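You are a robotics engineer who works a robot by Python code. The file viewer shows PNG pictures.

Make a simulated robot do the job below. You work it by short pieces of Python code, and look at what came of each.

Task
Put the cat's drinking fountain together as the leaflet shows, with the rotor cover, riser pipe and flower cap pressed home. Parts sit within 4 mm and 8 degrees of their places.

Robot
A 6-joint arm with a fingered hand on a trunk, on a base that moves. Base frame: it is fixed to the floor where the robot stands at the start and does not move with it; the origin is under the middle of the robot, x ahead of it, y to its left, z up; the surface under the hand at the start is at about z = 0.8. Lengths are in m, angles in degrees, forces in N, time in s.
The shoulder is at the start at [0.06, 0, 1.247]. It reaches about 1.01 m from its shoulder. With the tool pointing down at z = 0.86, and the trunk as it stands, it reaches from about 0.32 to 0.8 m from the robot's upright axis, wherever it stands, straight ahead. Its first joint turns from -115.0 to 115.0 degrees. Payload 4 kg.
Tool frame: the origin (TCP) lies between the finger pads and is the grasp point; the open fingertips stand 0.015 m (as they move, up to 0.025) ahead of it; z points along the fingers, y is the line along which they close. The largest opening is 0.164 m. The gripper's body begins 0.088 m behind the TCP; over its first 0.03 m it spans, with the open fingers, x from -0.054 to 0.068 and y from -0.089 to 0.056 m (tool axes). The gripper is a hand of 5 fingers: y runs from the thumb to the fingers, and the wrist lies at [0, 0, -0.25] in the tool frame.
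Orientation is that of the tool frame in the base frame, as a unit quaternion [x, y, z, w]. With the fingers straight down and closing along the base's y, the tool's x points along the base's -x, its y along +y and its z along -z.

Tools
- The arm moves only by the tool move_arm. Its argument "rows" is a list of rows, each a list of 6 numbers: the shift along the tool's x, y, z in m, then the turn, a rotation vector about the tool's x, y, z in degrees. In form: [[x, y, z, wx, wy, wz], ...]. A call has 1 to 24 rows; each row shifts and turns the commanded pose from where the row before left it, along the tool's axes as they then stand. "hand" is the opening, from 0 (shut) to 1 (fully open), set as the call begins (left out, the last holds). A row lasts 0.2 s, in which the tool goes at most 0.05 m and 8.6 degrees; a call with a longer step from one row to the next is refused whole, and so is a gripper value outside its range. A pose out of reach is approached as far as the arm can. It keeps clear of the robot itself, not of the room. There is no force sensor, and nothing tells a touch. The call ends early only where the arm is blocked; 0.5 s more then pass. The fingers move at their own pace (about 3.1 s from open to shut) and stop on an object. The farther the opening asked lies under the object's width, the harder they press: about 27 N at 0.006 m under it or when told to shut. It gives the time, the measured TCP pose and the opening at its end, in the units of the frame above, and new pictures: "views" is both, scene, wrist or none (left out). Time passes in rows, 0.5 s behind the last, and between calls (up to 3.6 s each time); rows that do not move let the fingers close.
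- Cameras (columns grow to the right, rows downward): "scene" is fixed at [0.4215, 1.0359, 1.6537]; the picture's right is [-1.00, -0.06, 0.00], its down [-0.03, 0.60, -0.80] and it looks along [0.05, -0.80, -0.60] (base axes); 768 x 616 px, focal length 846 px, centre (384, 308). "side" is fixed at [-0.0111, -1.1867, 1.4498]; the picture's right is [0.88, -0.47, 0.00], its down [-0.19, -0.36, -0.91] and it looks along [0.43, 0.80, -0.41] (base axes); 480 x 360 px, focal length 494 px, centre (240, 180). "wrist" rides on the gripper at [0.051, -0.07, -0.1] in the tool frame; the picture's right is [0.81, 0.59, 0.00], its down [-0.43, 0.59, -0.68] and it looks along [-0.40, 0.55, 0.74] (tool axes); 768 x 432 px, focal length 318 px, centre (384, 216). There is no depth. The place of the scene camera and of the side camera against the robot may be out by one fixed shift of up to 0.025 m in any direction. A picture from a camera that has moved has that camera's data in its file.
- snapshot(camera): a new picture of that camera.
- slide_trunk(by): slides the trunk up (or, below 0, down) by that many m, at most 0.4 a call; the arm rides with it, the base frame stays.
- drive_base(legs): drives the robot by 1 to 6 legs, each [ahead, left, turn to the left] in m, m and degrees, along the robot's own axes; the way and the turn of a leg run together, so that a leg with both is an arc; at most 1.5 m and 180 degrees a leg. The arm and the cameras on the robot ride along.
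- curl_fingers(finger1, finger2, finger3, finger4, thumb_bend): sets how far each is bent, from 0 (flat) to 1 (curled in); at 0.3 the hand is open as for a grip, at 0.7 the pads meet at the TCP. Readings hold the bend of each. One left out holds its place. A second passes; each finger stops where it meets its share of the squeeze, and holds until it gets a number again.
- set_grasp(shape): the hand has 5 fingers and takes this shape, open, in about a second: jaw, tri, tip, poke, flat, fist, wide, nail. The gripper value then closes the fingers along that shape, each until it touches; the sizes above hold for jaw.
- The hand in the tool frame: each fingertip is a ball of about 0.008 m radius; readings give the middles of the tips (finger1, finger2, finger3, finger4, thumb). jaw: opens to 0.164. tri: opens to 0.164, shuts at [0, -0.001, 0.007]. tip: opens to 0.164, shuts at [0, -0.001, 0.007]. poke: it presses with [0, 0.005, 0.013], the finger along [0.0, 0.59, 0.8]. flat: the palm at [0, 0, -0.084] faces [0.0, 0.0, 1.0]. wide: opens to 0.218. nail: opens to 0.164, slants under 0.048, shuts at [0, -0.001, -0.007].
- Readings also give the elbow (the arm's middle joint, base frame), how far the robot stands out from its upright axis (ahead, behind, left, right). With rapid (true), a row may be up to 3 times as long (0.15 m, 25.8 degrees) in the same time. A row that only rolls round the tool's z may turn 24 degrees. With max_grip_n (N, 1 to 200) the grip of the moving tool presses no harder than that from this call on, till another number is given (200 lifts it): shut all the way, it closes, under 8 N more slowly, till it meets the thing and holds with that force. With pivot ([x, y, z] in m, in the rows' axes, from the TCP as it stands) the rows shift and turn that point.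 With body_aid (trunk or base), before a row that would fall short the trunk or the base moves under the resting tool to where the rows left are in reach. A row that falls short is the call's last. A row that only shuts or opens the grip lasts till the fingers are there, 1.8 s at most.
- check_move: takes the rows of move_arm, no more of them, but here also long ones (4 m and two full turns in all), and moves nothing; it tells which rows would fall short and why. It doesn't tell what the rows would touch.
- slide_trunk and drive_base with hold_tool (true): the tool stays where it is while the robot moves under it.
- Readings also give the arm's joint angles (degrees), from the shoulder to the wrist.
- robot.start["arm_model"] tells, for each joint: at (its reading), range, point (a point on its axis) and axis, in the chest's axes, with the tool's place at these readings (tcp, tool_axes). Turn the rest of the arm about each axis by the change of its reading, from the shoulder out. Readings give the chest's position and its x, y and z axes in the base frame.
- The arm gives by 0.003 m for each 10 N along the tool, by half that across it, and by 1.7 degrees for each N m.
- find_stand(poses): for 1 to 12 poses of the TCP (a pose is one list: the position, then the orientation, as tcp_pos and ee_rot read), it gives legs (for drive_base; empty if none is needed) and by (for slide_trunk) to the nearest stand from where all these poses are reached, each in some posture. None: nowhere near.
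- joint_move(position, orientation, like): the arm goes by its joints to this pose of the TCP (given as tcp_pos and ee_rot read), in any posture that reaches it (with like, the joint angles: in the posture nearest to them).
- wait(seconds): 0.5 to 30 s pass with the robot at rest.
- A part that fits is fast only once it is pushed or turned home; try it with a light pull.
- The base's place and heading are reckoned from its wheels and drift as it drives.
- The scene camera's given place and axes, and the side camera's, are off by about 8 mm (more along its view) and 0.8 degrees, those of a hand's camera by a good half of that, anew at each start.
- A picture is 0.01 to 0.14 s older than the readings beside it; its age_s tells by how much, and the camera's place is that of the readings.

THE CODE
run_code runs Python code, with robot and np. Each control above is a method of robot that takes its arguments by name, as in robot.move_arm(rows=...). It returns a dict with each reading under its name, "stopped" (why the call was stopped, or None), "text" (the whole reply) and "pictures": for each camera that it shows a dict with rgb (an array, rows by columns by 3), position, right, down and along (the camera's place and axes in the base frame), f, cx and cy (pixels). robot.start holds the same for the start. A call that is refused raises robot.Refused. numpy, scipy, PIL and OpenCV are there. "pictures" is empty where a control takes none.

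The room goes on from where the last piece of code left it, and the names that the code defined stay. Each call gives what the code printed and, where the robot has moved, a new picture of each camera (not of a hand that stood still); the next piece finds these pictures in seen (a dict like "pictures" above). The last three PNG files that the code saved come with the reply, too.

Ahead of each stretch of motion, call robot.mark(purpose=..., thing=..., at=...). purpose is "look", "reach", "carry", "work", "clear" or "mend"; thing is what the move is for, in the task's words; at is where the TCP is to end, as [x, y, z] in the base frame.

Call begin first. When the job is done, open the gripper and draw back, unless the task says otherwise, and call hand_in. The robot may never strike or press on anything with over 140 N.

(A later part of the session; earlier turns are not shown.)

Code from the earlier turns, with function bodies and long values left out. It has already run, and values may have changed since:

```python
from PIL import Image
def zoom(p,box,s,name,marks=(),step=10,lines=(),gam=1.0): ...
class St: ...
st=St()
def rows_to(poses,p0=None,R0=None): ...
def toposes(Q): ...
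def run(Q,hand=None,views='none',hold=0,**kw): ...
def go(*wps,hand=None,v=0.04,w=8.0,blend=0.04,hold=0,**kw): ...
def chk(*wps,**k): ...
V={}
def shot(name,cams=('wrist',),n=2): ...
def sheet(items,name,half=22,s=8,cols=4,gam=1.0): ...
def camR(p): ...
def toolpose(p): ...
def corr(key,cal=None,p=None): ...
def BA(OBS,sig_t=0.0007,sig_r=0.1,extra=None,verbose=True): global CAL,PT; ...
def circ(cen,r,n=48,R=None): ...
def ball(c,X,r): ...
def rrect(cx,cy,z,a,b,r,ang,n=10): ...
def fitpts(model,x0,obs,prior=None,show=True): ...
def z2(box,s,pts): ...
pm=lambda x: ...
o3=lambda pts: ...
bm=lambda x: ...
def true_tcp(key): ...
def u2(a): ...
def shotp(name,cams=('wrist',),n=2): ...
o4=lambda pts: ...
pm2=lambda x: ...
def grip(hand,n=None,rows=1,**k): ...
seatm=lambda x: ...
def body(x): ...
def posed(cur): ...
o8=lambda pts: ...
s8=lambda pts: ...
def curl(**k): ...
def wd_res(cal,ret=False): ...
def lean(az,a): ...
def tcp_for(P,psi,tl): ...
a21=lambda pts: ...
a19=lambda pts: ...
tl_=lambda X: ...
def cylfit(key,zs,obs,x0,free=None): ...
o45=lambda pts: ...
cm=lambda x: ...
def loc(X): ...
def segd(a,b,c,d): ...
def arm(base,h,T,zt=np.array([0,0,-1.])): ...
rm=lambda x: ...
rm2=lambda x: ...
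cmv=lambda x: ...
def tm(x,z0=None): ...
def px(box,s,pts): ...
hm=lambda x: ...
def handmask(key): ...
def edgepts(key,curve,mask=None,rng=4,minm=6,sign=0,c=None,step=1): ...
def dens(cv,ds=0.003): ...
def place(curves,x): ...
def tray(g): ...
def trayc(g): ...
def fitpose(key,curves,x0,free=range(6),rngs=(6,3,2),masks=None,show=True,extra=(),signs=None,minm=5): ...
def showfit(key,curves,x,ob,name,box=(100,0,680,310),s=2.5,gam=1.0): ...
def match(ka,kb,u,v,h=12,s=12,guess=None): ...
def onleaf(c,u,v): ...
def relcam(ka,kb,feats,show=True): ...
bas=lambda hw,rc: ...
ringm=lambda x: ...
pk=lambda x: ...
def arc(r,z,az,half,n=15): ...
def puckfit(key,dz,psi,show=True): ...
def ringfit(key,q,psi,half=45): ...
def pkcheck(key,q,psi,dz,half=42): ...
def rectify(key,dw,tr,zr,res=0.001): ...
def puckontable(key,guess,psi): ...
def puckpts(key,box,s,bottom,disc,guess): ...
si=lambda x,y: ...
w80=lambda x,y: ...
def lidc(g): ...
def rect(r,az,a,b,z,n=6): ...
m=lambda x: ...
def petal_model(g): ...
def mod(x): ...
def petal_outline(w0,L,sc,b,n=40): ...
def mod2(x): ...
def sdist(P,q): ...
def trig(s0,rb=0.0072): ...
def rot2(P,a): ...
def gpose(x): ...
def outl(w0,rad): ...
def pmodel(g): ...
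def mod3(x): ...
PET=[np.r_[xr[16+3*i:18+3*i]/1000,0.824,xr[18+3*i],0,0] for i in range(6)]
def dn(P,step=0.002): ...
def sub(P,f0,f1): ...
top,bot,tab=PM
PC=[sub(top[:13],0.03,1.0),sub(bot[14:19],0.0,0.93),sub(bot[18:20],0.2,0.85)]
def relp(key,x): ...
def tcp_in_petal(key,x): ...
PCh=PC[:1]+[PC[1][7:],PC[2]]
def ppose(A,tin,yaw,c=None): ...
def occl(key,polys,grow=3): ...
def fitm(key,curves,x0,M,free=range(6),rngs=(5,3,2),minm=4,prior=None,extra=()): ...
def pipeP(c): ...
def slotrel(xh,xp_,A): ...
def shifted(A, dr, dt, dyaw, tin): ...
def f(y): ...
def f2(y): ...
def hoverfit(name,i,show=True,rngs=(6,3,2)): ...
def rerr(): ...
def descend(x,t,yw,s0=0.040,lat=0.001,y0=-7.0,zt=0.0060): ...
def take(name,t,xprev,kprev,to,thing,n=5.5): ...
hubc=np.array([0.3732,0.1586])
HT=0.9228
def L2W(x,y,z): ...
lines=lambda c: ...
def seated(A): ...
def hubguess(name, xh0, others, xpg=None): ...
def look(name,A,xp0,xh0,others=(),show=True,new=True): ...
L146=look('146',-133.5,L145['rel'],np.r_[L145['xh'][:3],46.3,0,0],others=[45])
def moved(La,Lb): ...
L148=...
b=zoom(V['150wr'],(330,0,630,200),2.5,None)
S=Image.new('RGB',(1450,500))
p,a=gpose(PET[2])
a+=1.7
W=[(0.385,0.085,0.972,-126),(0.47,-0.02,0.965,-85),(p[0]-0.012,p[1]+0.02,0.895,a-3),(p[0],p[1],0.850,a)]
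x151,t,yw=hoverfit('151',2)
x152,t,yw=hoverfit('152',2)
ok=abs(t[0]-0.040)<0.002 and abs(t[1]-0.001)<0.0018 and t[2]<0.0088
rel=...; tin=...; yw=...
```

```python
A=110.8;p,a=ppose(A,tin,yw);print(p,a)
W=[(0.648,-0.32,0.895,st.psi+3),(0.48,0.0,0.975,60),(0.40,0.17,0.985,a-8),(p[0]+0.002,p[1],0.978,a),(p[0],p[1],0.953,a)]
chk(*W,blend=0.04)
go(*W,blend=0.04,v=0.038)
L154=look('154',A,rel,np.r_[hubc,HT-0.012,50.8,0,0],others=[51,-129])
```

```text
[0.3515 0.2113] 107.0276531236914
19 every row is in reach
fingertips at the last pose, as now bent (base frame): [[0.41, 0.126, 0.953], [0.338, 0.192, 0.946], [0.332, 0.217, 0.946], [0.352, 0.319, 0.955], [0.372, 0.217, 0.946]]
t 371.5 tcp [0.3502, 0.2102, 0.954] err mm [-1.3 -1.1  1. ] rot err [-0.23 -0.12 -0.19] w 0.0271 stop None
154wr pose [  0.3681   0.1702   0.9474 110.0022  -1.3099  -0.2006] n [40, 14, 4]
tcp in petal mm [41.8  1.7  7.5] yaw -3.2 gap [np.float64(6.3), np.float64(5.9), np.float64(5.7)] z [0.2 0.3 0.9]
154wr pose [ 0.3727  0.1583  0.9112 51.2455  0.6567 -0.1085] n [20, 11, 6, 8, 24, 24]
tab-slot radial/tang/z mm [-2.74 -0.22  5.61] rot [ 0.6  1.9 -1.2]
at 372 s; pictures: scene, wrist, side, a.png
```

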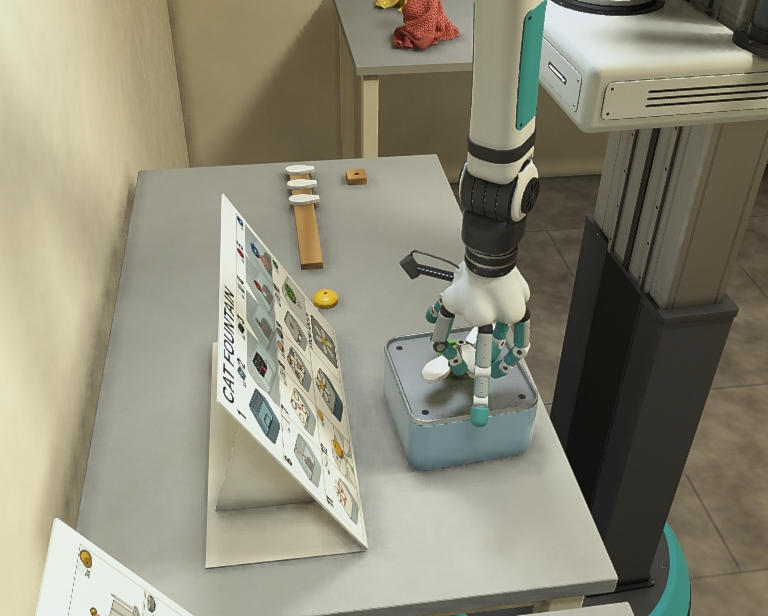

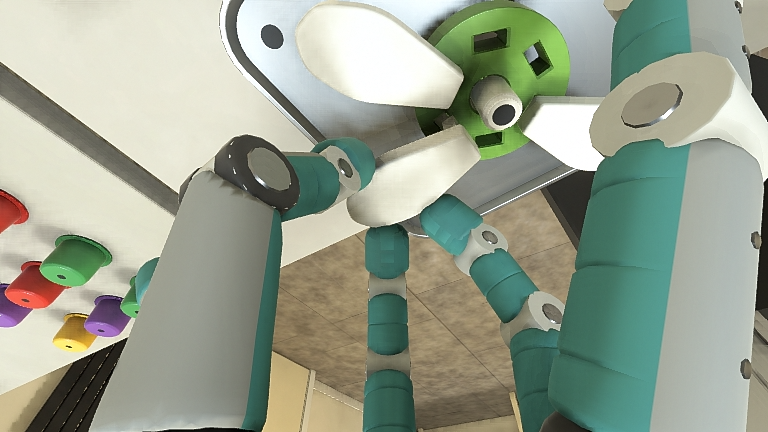

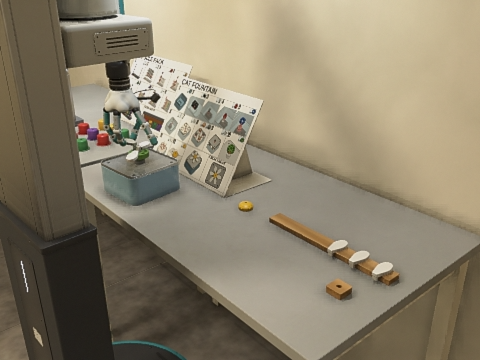

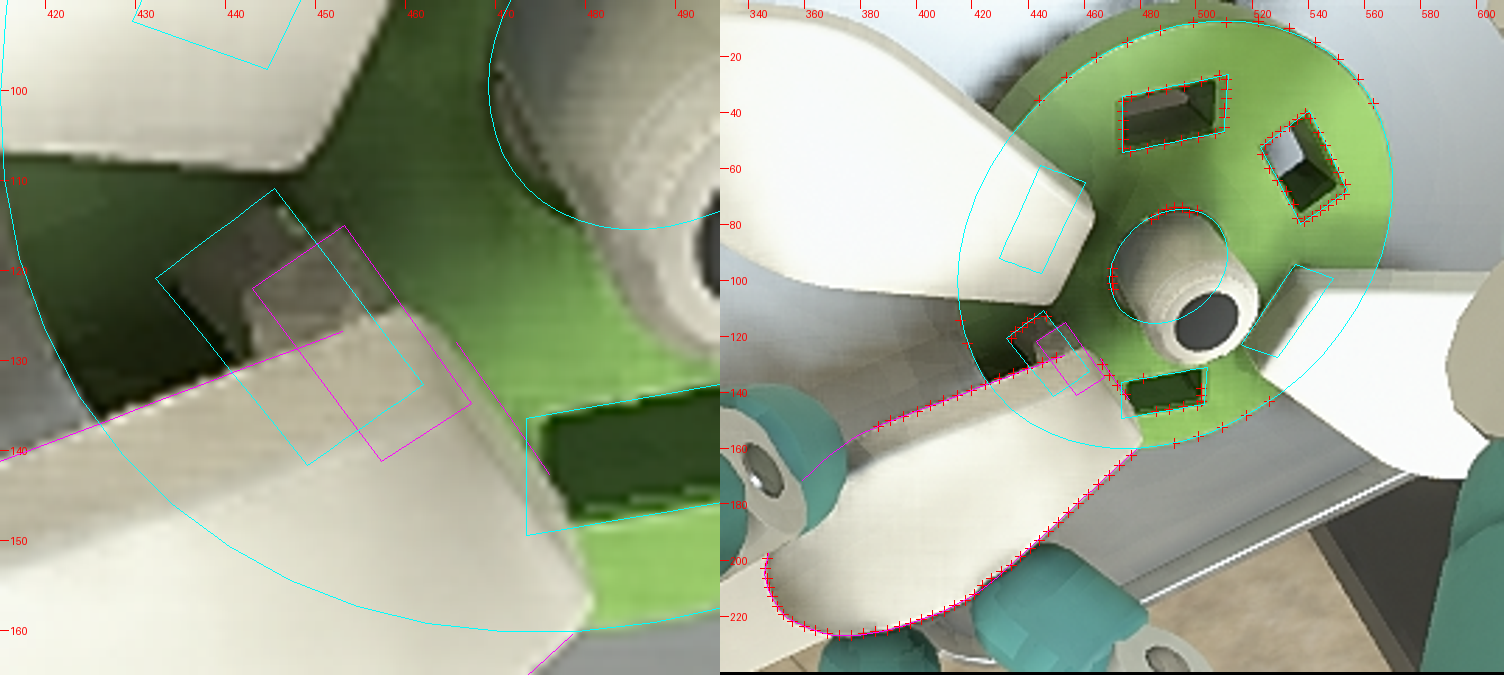

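```python
p,a=shifted(111,0.0025,0.0002,1.0,L154['tin']);e=rerr()
p=p+0.4*e[:2]
go((p[0],p[1],st.p[2]-0.0038,a),v=0.004)
L155=look('155',111,L154['rel'],np.r_[L154['xh'][:4],0,0],others=[51,-129])
```

```text
t 372.4 tcp [0.3488, 0.2107, 0.9487] err mm [-0.5 -2.2 -0.5] rot err [ 0.03 -0.16 -0.05] w 0.0271 stop None
155wr pose [  0.3678   0.1727   0.9427 111.1565  -1.0941  -0.2475] n [40, 14, 4]
tcp in petal mm [41.7  1.6  7.6] yaw -3.2 gap [np.float64(6.3), np.float64(5.8), np.float64(5.7)] z [0.3 0.4 1. ]
155wr pose [ 0.3741  0.1591  0.9109 51.2829  0.4446 -0.179 ] n [19, 11, 1, 9, 24, 24]
tab-slot radial/tang/z mm [-0.57  0.92  1.28] rot [ 0.5  1.5 -0.1]
at 372 s; pictures: scene, wrist, side, a.png
```

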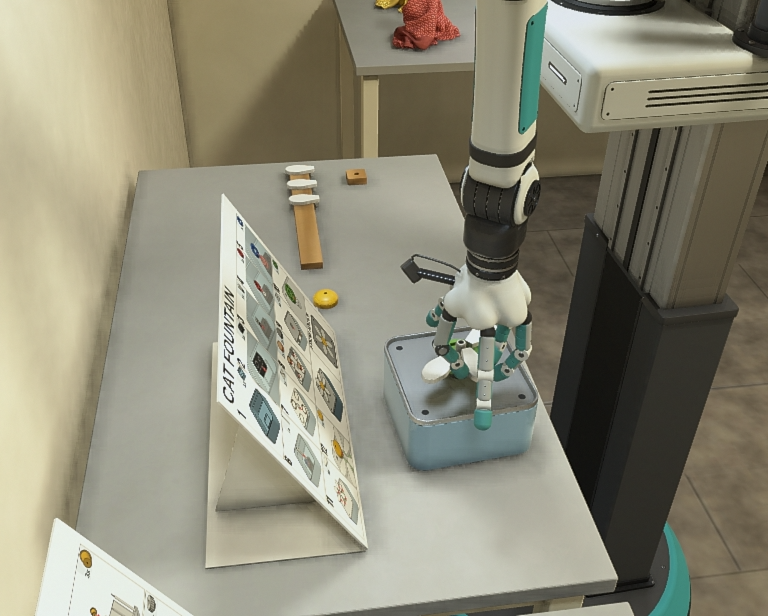

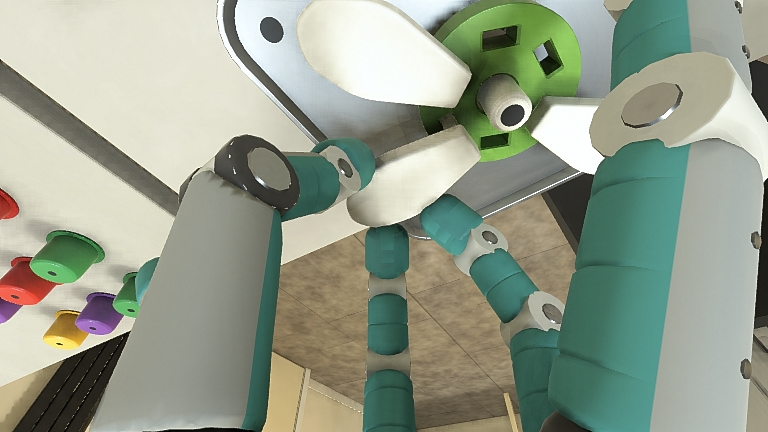

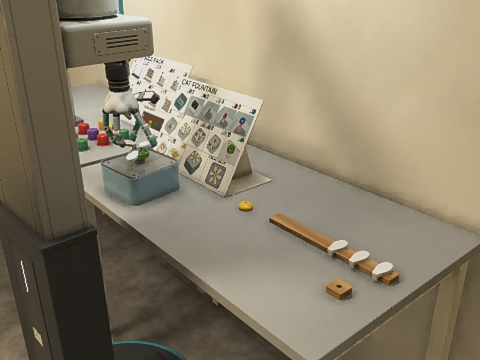

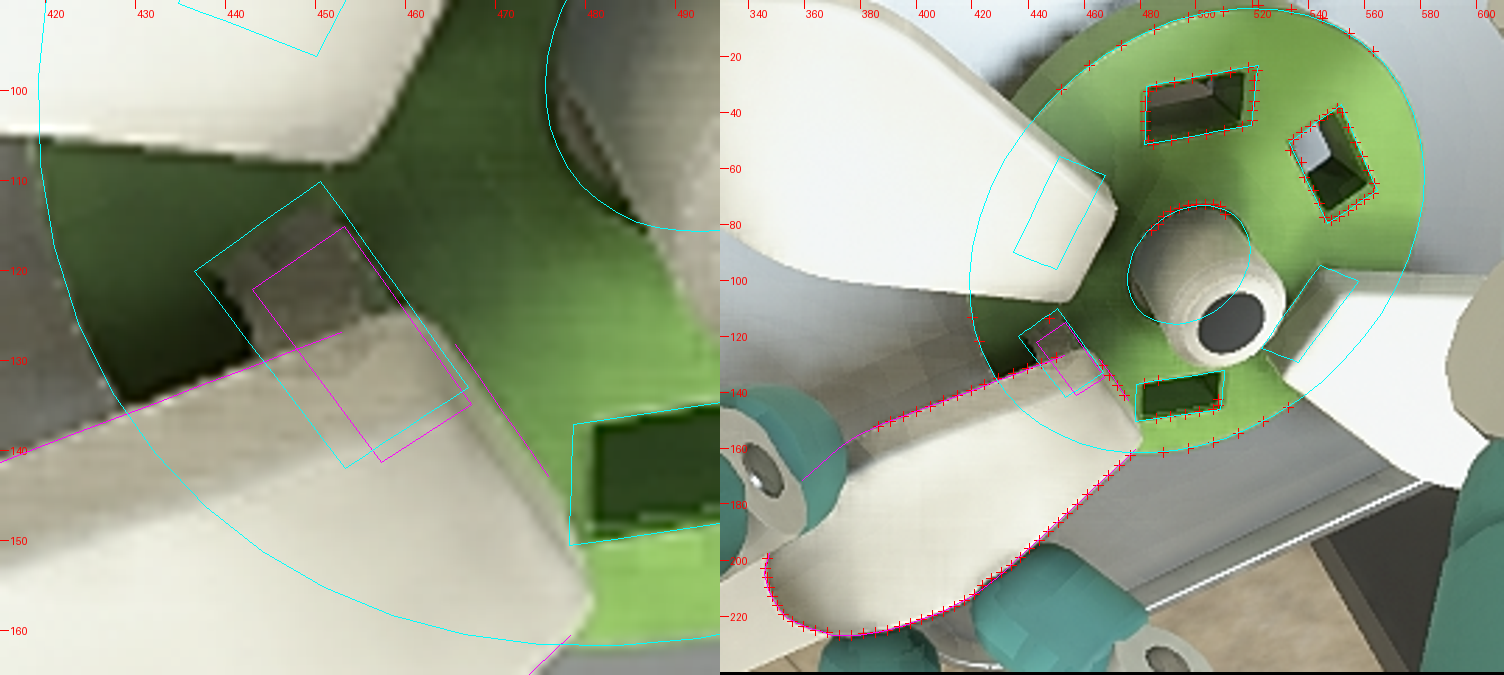

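```python
def insert(names,L0,A,others,dr,dt,dyaw=0.0):
    p,a=shifted(A,dr,dt,dyaw,L0['tin']);z=st.p[2]
    dz=max(0.0003,L0['d'][2]-0.0003)
    go((p[0],p[1],z-dz,a),(p[0],p[1],z-L0['d'][2]-0.0036,a),v=0.0025,blend=0.0005)
    L1=look(names[0],A,L0['rel'],np.r_[L0['xh'][:4],0,0],others=others)
    dm=moved(L0,L1)
    if np.linalg.norm(dm)<0.9 and L1['d'][2]<-0.002 and abs(L1['d'][1])<0.0014 and abs(L1['d'][0])<0.001:
        p,a=shifted(A,0,0,-0.6*L1['e'][2],L1['tin'])
        go((p[0],p[1],st.p[2]-(0.0104+L1['d'][2]),a),v=0.004)
        L2=look(names[1],A,L0['rel'],np.r_[L1['xh'][:4],0,0],others=others);moved(L0,L2);return L2
    print('held back');return L1
L157=insert(('156','157'),L155,111,[51,-129],0.0002,-0.0006)
```

```text
t 373.3 tcp [0.3496, 0.2122, 0.9448] err mm [-0.2 -1.1  0.5] rot err [ 0.03 -0.16 -0.05] w 0.0265 stop None
156wr pose [  0.3667   0.175    0.9385 110.2689  -1.1752  -0.1746] n [40, 14, 4]
tcp in petal mm [41.7  1.5  7.7] yaw -2.4 gap [np.float64(6.1), np.float64(5.8), np.float64(5.9)] z [0.4 0.6 1.2]
156wr pose [ 0.3729  0.1603  0.9102 51.3727  0.1656  0.1602] n [18, 19, 9, 17, 24]
tab-slot radial/tang/z mm [ 0.44  0.42 -2.15] rot [ 0.2  1.4 -1.1]
tab moved in hand [0.1  0.65 0.05]
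t 374.7 tcp [0.3491, 0.2119, 0.9363] err mm [-0.3 -1.2  0.2] rot err [-0.13 -0.19  0.27] w 0.0264 stop None
157wr pose [  0.3661   0.174    0.9306 110.9386  -1.4969  -0.0966] n [40, 14, 4]
tcp in petal mm [41.8  1.4  7.8] yaw -2.1 gap [np.float64(5.9), np.float64(5.8), np.float64(6.0)] z [0.4 1.8 1.3]
157wr pose [ 0.3722  0.1594  0.9112 51.4234 -1.2534 -0.1204] n [16, 21, 15, 10, 24]
tab-slot radial/tang/z mm [  0.16   0.46 -10.64] rot [ 0.1  0.2 -0.5]
tab moved in hand [0.26 0.94 0.05]
at 375 s; pictures: scene, wrist, side, a.png
```

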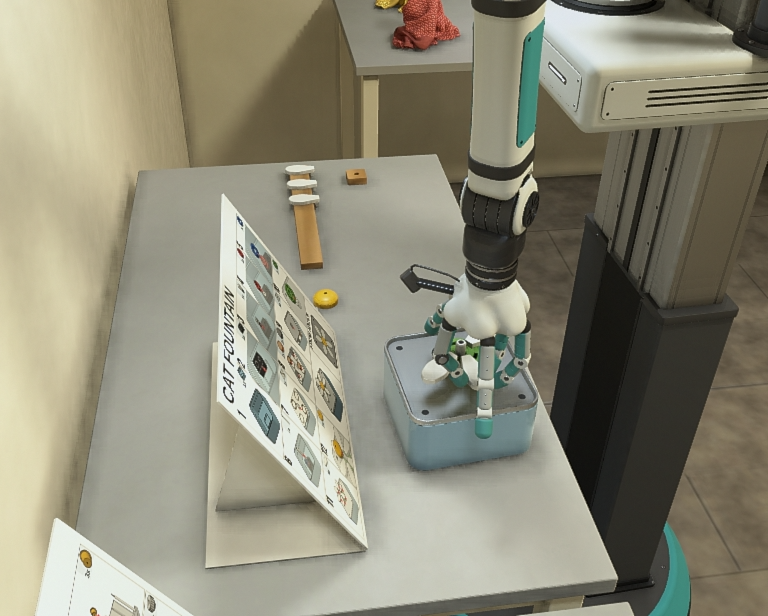

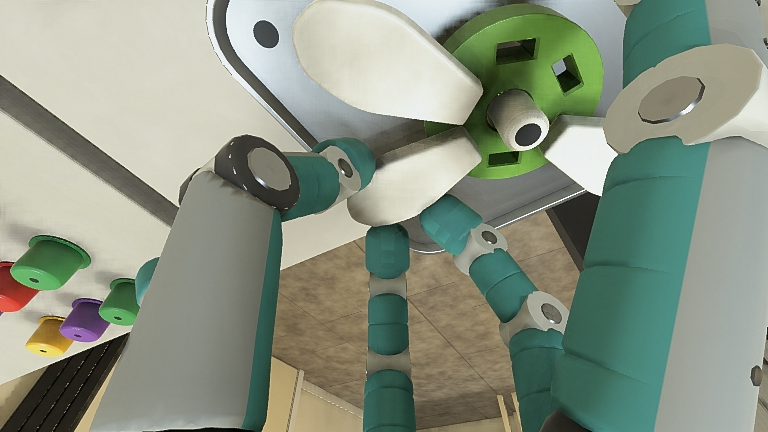

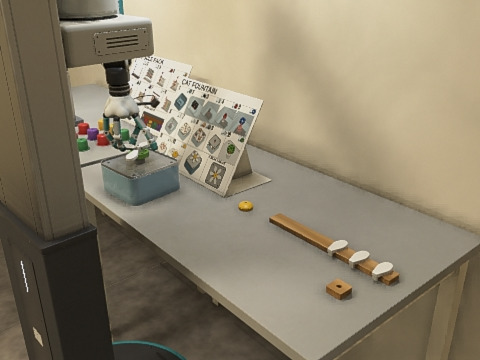

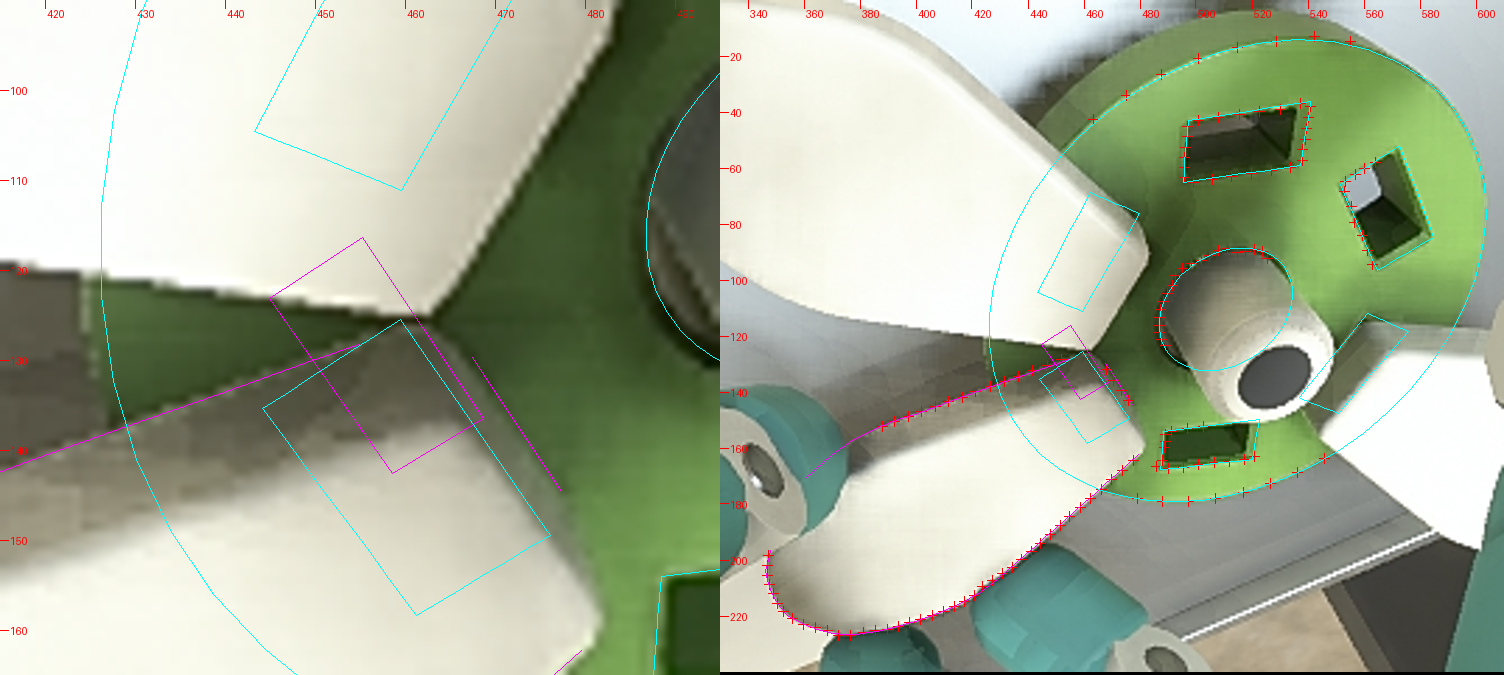

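```python
robot.mark(purpose='clear',thing='third petal',at=[st.p[0],st.p[1],0.966])
r=grip(0.27,rows=1)
go((st.p[0],st.p[1],0.966,st.psi),v=0.012)
shot('158',('wrist','scene','side'),n=2)
zoom(V['158wr'],(280,0,630,220),4,'b.png',step=20)
```

```text
t 376.3 tcp [0.3491, 0.2119, 0.9362] err mm [-0.3 -1.2  0.1] rot err [-0.13 -0.19  0.27] w 0.0456 stop None
tips [[111.5, -35.3, -8.8], [18.1, 24.8, 7.3], [-18.6, 23.6, 5.5], [-108.7, -35.0, -6.4], [-0.2, -29.4, 5.7]] [0.0, 0.59, 0.59, 0.09, 0.59]
t 377.4 tcp [0.3498, 0.211, 0.9668] err mm [ 0.4 -2.1  0.8] rot err [-0.13 -0.19  0.27] w 0.0456 stop None
at 377 s; pictures: scene, wrist, side, b.png
```

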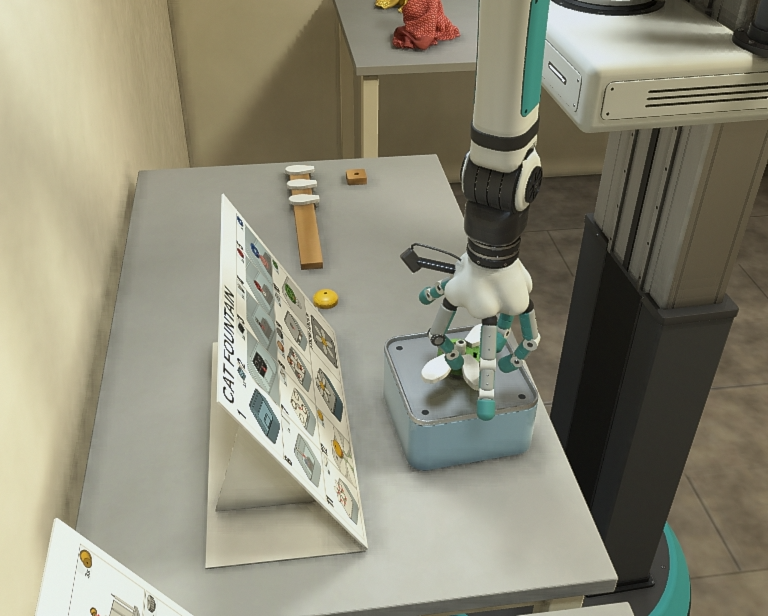

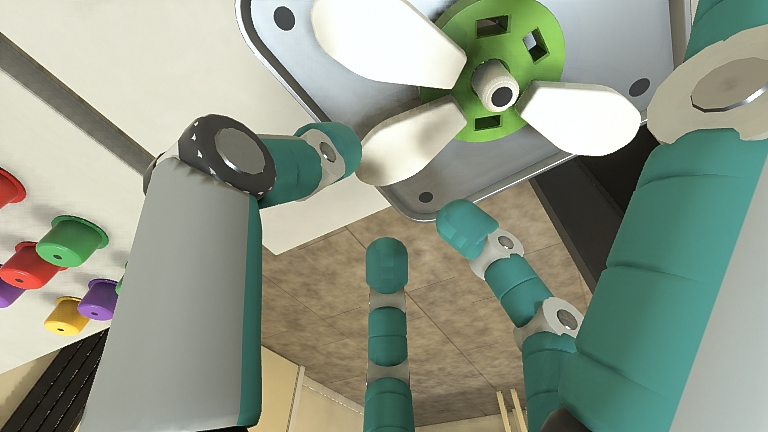

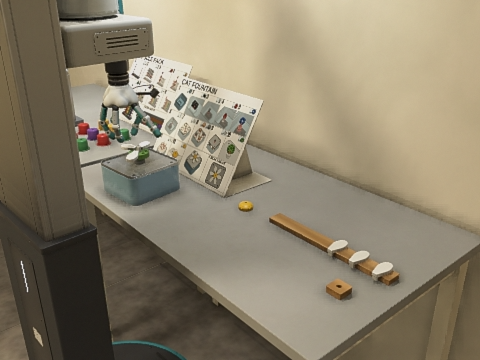

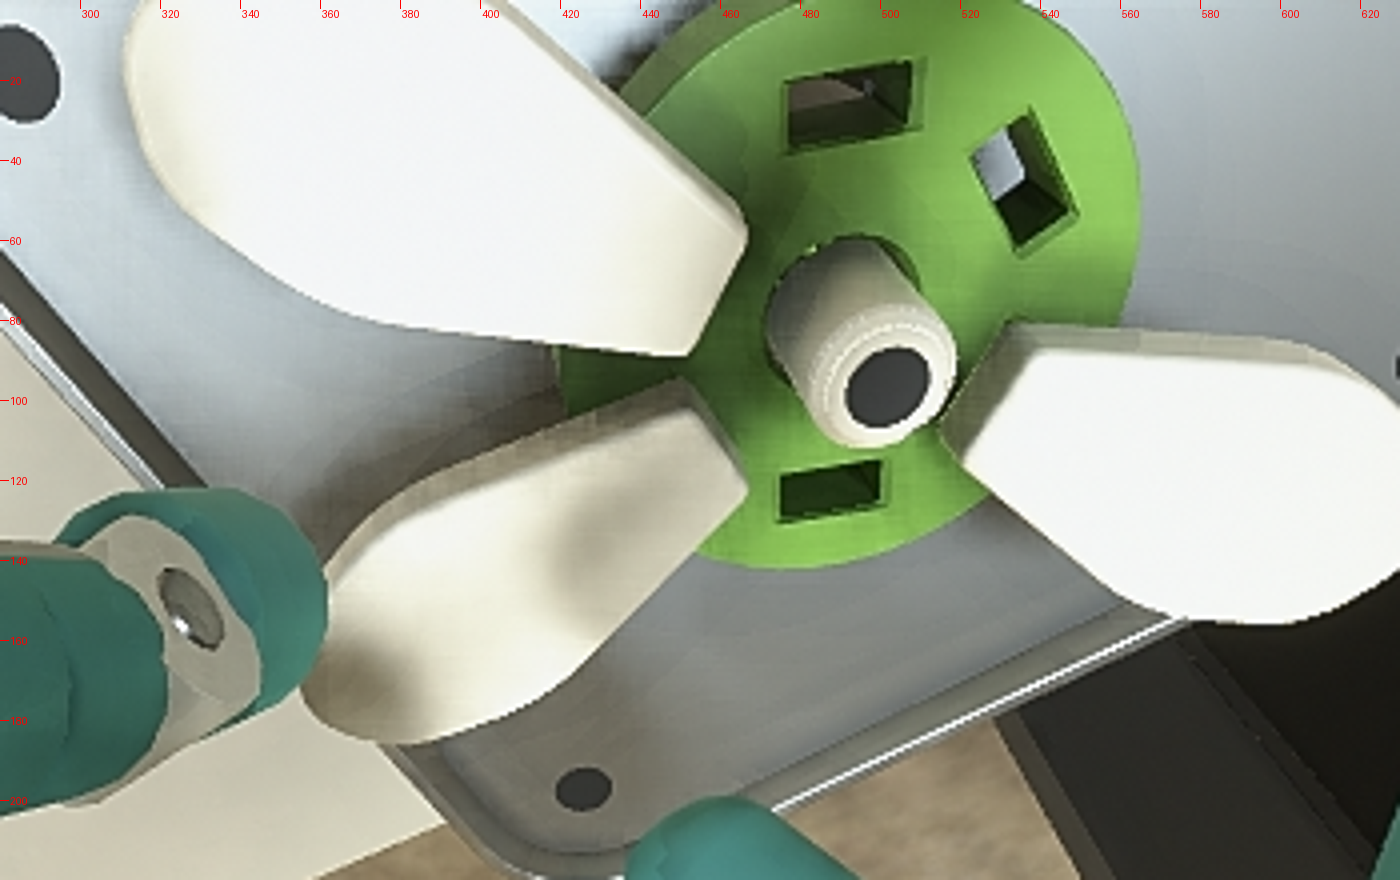

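```python
p,a=gpose(PET[3]);a+=1.7;p=p+[0,0.001];print(p,a)
W=[(0.40,0.17,0.98,st.psi-10),(0.48,0.0,0.975,60),(p[0]-0.012,p[1]+0.025,0.895,a+2),(p[0],p[1],0.850,a)]
chk(*W,blend=0.05)
robot.mark(purpose='reach',thing='fourth petal',at=[p[0],p[1],0.83])
go(*W,blend=0.05,v=0.042)
x159,t,yw=hoverfit('159',3)
assert abs(t[0]-0.04)<0.005 and abs(t[1])<0.005 and 0.025<t[2]<0.031
descend(x159,t,yw,zt=0.0063)
PET[3][:4]=np.r_[x159[:2],0.824,x159[3]]
x160,t,yw=hoverfit('160',3)
ok=abs(t[0]-0.040)<0.002 and abs(t[1]-0.001)<0.0018 and t[2]<0.0088
print(ok)
if ok: rel,tin,yw=take('161',t,x160,'160wr',[0.394,0.106,0.936],'fourth petal')
```

```text
[ 0.6782 -0.4022] 5.3963764371412735
20 every row is in reach
fingertips at the last pose, as now bent (base frame): [[0.569, -0.451, 0.862], [0.658, -0.38, 0.844], [0.694, -0.377, 0.846], [0.789, -0.428, 0.858], [0.681, -0.433, 0.846]]
t 381.9 tcp [0.6799, -0.4036, 0.8509] err mm [ 1.7 -1.4  0.9] rot err [ 0.01 -0.11  0.33] w 0.0456 stop None
159wr pose [ 0.639  -0.4129  0.824  12.2835  0.      0.    ] n [40, 14, 4]
tcp in petal mm [42.1  0.2 28.5] yaw -6.5 gap [np.float64(12.9), np.float64(14.6), np.float64(14.2)] z [21.2 23.  22.8]
to [ 0.6768 -0.4026] 0.8275 4.9
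t 383.2 tcp [0.6777, -0.4051, 0.8295] err mm [ 0.9 -2.5  2. ] rot err [0.22 0.12 0.37] w 0.0457 stop None
160wr pose [ 0.6386 -0.4137  0.8241 12.2804  0.      0.    ] n [40, 14, 4]
tcp in petal mm [40.2 -1.1  6.8] yaw -7.1 gap [np.float64(12.2), np.float64(12.4), np.float64(15.4)] z [-0.4  1.4  0.9]
False
at 383 s; pictures: scene, wrist, side, a.png
```

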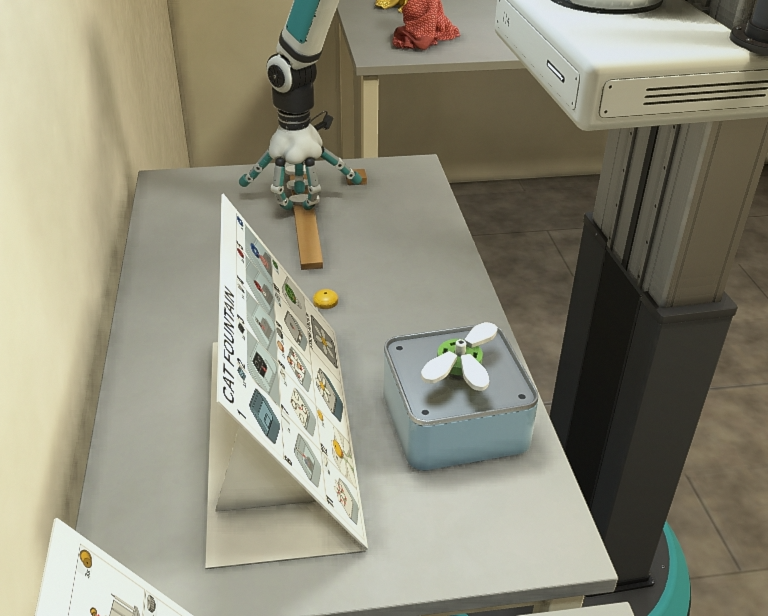

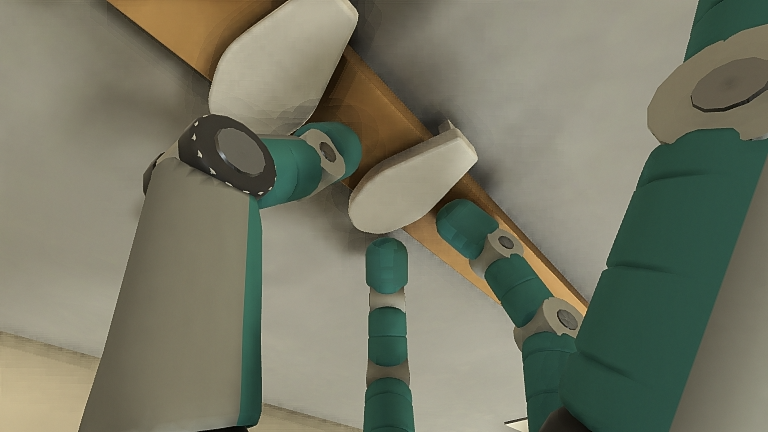

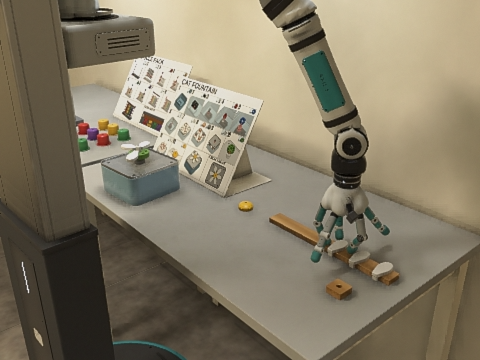

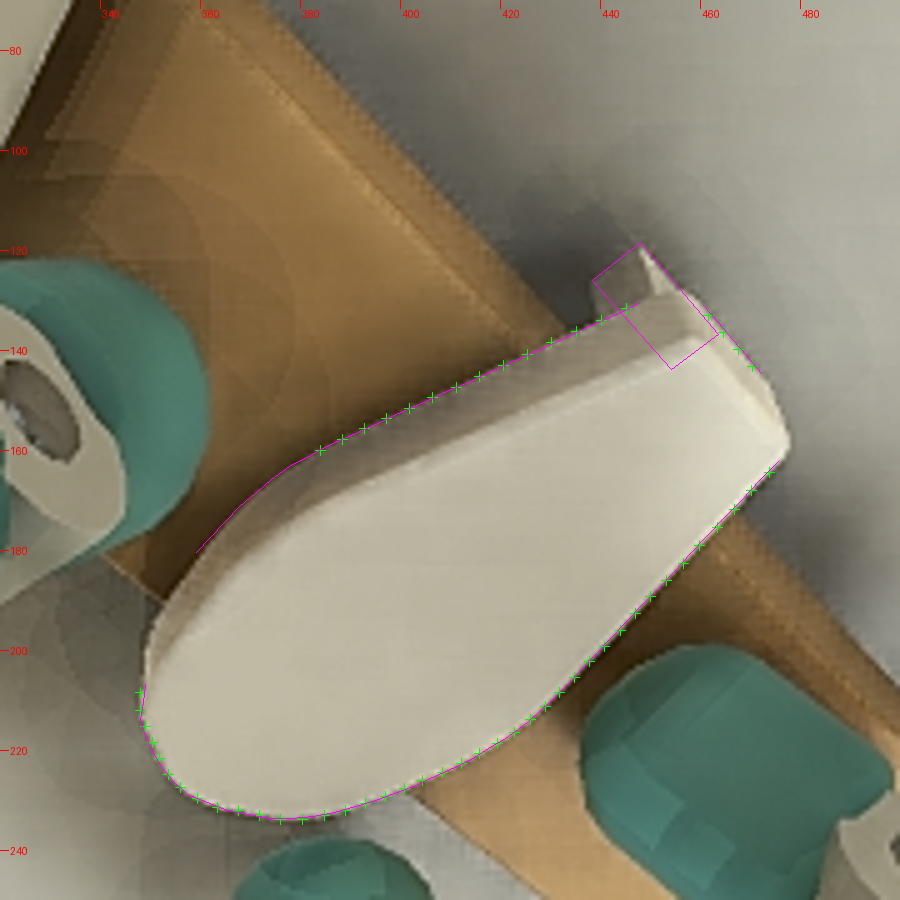

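```python
RELN=relp('144wr',np.array([0.6138,-0.2923,0.8447,12.1392,0.0785,0.1663]))
def take(name,t,hd,to,thing,n=5.5):
    dz=max(0,t[2]-0.0064);d=0.6*((0.040-t[0])*u2(hd)+(0.001-t[1])*u2(hd+90))
    go((st.p[0]+d[0],st.p[1]+d[1],st.p[2]-dz,st.psi),v=0.01,hand=0.0,max_grip_n=n,hold=7)
    print(np.round(np.array(st.last['fingertips'])*1000,1).tolist())
    robot.mark(purpose='carry',thing=thing,at=list(to))
    go((st.p[0],st.p[1],0.850,st.psi),v=0.008)
    shot(name,n=3);k=name+'wr';c=corr(k)
    R=c['TR']@RELN[1];xg=np.r_[c['T']+c['TR']@RELN[0],np.degrees(np.arctan2(R[1,0],R[0,0])),0,0]
    x,ob=fitm(k,PCh,xg,None,rngs=(5,3,2),minm=3,prior=lambda x:x[4:]/1.0)
    tin,yw=tcp_in_petal(k,x);print(np.round(V[k]['tips']*1000,1).tolist())
    showfit(k,PC+[tab],x,ob,'a.png',box=(320,100,500,250),s=6,gam=.8)
    return relp(k,x),tin,yw
rel,tin,yw=take('161',t,12.3,[0.394,0.106,0.936],'fourth petal')
```

```text
t 385.2 tcp [0.6776, -0.4047, 0.8293] err mm [ 1.2 -3.3  2.2] rot err [0.11 0.12 0.25] w 0.0287 stop None
[[97.0, -31.9, 1.2], [12.5, 18.1, 6.6], [-12.7, 18.5, 5.7], [-99.1, -31.7, -0.3], [0.1, -21.8, 6.6]]
t 387.4 tcp [0.674, -0.4026, 0.8516] err mm [-2.4 -1.2  1.6] rot err [-0.    0.11  0.02] w 0.0271 stop None
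161wr pose [ 0.6383 -0.4095  0.8451 10.2203 -0.1406  0.1697] n [36, 14, 4]
tcp in petal mm [38.8  1.4  7.6] yaw -5.4 gap [np.float64(5.6), np.float64(5.4), np.float64(6.4)] z [0.1 1.1 0.4]
[[90.7, -30.7, 4.2], [13.6, 16.8, 7.6], [-12.7, 16.6, 6.7], [-90.7, -30.5, 4.5], [0.7, -22.9, 7.1]]
at 387 s; pictures: scene, wrist, side, a.png
```

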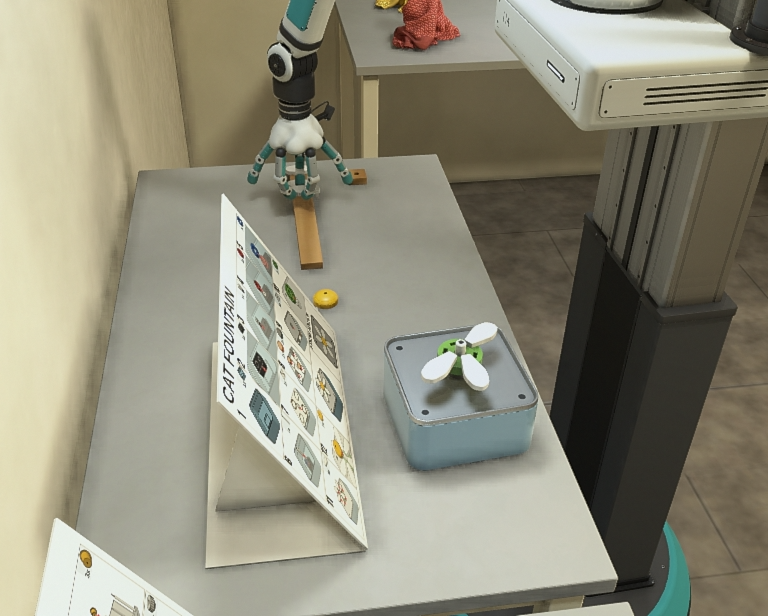

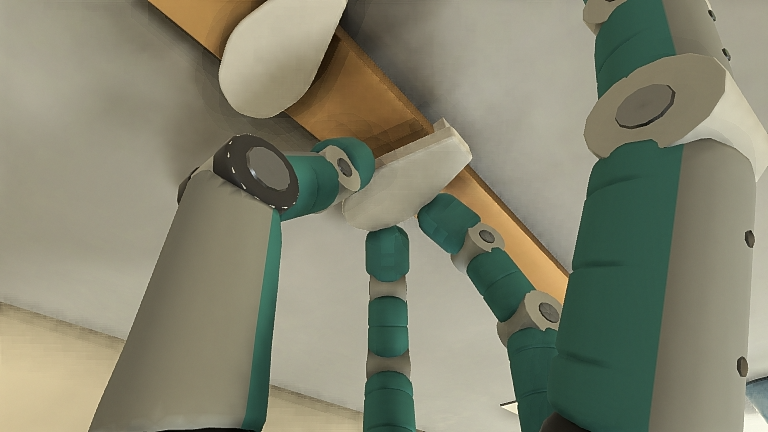

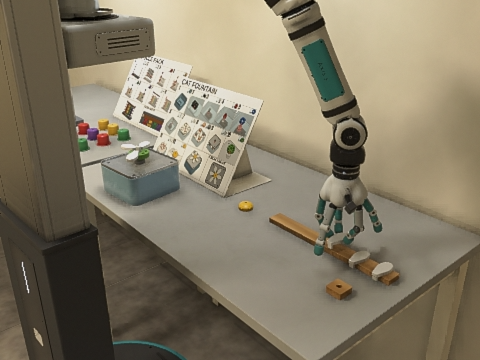

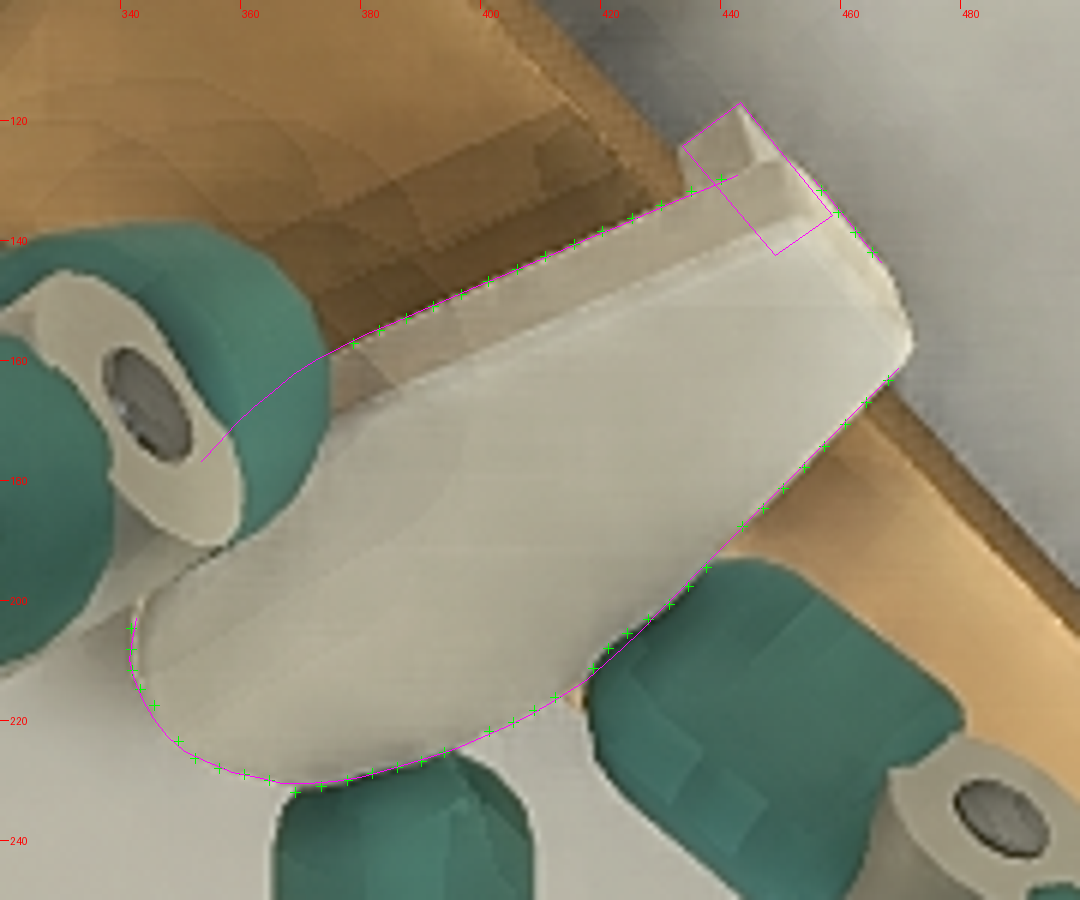

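```python
A=-68.6;hubc=np.array([0.3732,0.159]);p,a=ppose(A,tin,yw);print(p,a)
W=[(0.66,-0.375,0.895,st.psi-2),(0.48,-0.04,0.965,-55),(p[0]+0.003,p[1]-0.004,0.975,a),(p[0],p[1],0.9535,a)]
chk(*W,blend=0.04)
go(*W,blend=0.04,v=0.038)
L162=look('162',A,rel,np.r_[hubc,HT-0.012,51.4,0,0],others=[51,-129,111])
```

```text
[0.3942 0.1092] -74.03569923270693
18 every row is in reach
fingertips at the last pose, as now bent (base frame): [[0.34, 0.188, 0.949], [0.407, 0.125, 0.946], [0.414, 0.1, 0.947], [0.39, 0.013, 0.95], [0.372, 0.102, 0.946]]
t 392.0 tcp [0.3937, 0.1093, 0.9529] err mm [-0.5  0.1 -0.6] rot err [ 0.04 -0.32 -0.12] w 0.0294 stop None
162wr pose [  0.382    0.1447   0.9456 -70.7526   0.4946   0.1699] n [38, 14, 4]
tcp in petal mm [38.4  0.7  7.9] yaw -3.4 gap [np.float64(4.8), np.float64(6.0), np.float64(6.7)] z [2.  1.8 1.7]
162wr pose [ 0.3749  0.1582  0.9108 53.9951 -0.0012 -0.1864] n [17, 12, 21, 7, 13]
tab-slot radial/tang/z mm [-0.17  0.68  4.48] rot [-0.1  0.6 -4.7]
at 392 s; pictures: scene, wrist, side, a.png
```

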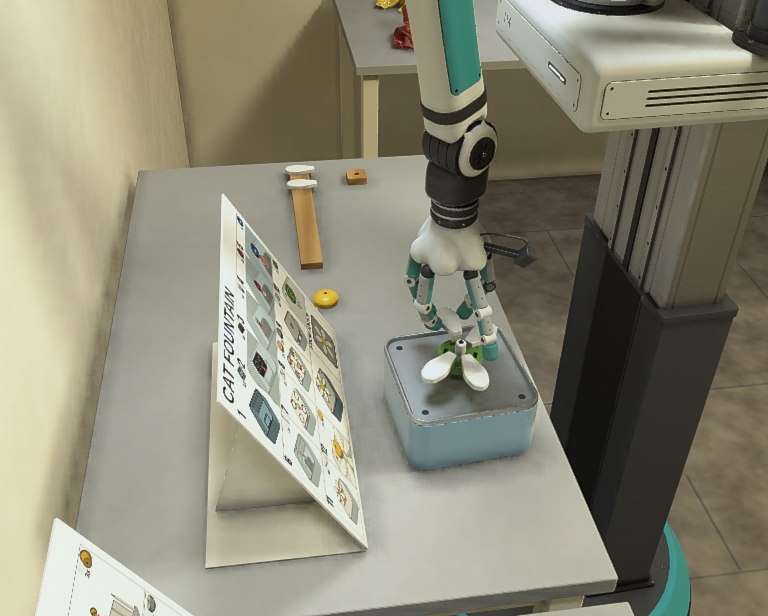

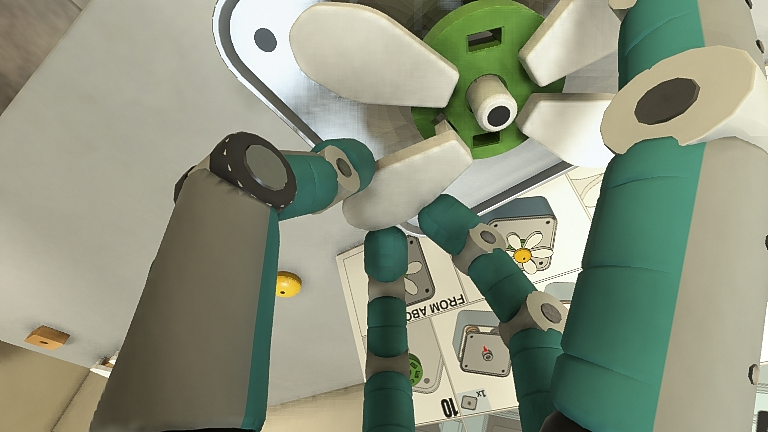

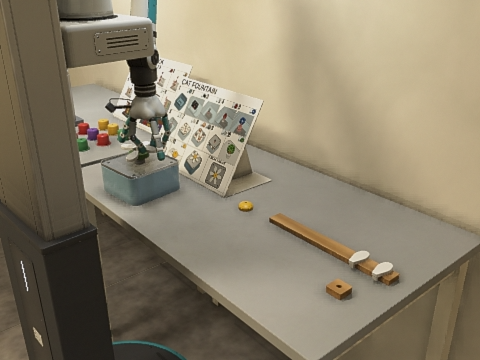

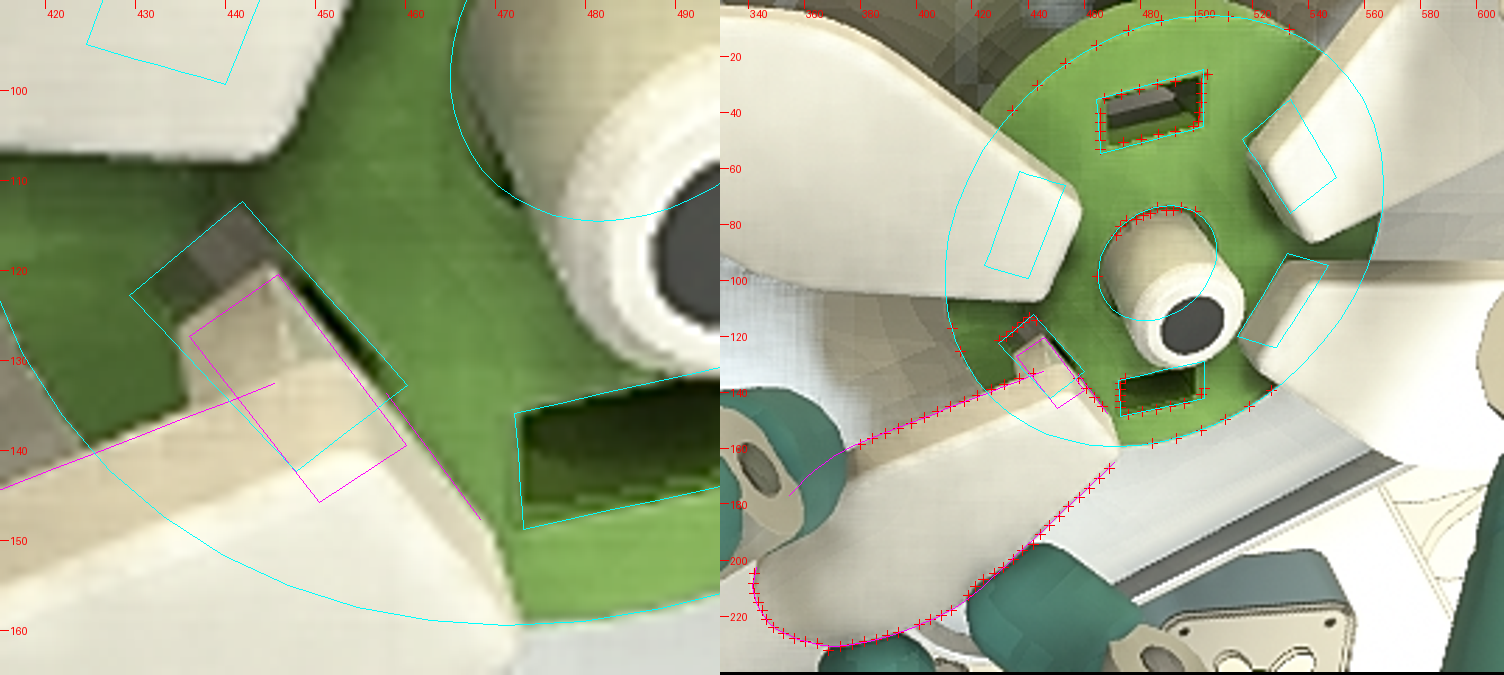

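```python
p,a=shifted(-68,0.0,0.0,3.6,L162['tin']);e=rerr()
go((p[0],p[1],st.p[2]-0.003,a),v=0.004,w=4)
L163=look('163',-67,L162['rel'],np.r_[L162['xh'][:3],53,0,0],others=[51,-129,111])
```

```text
t 392.9 tcp [0.3961, 0.1088, 0.9508] err mm [-0.  -1.2  0.3] rot err [-0.07 -0.09 -0.19] w 0.0303 stop None
163wr pose [  0.3783   0.1429   0.9435 -65.6123  -0.0736   0.2119] n [38, 14, 4]
tcp in petal mm [38.5  0.9  7.4] yaw -5.0 gap [np.float64(5.1), np.float64(5.4), np.float64(6.3)] z [1.6 1.4 1.2]
163wr pose [ 0.3723  0.158   0.911  52.3118 -0.1482  0.0185] n [15, 10, 22, 5, 12]
tab-slot radial/tang/z mm [ 1.05 -0.13  2.22] rot [-0.1  0.1  2.1]
at 393 s; pictures: scene, wrist, side, a.png
```

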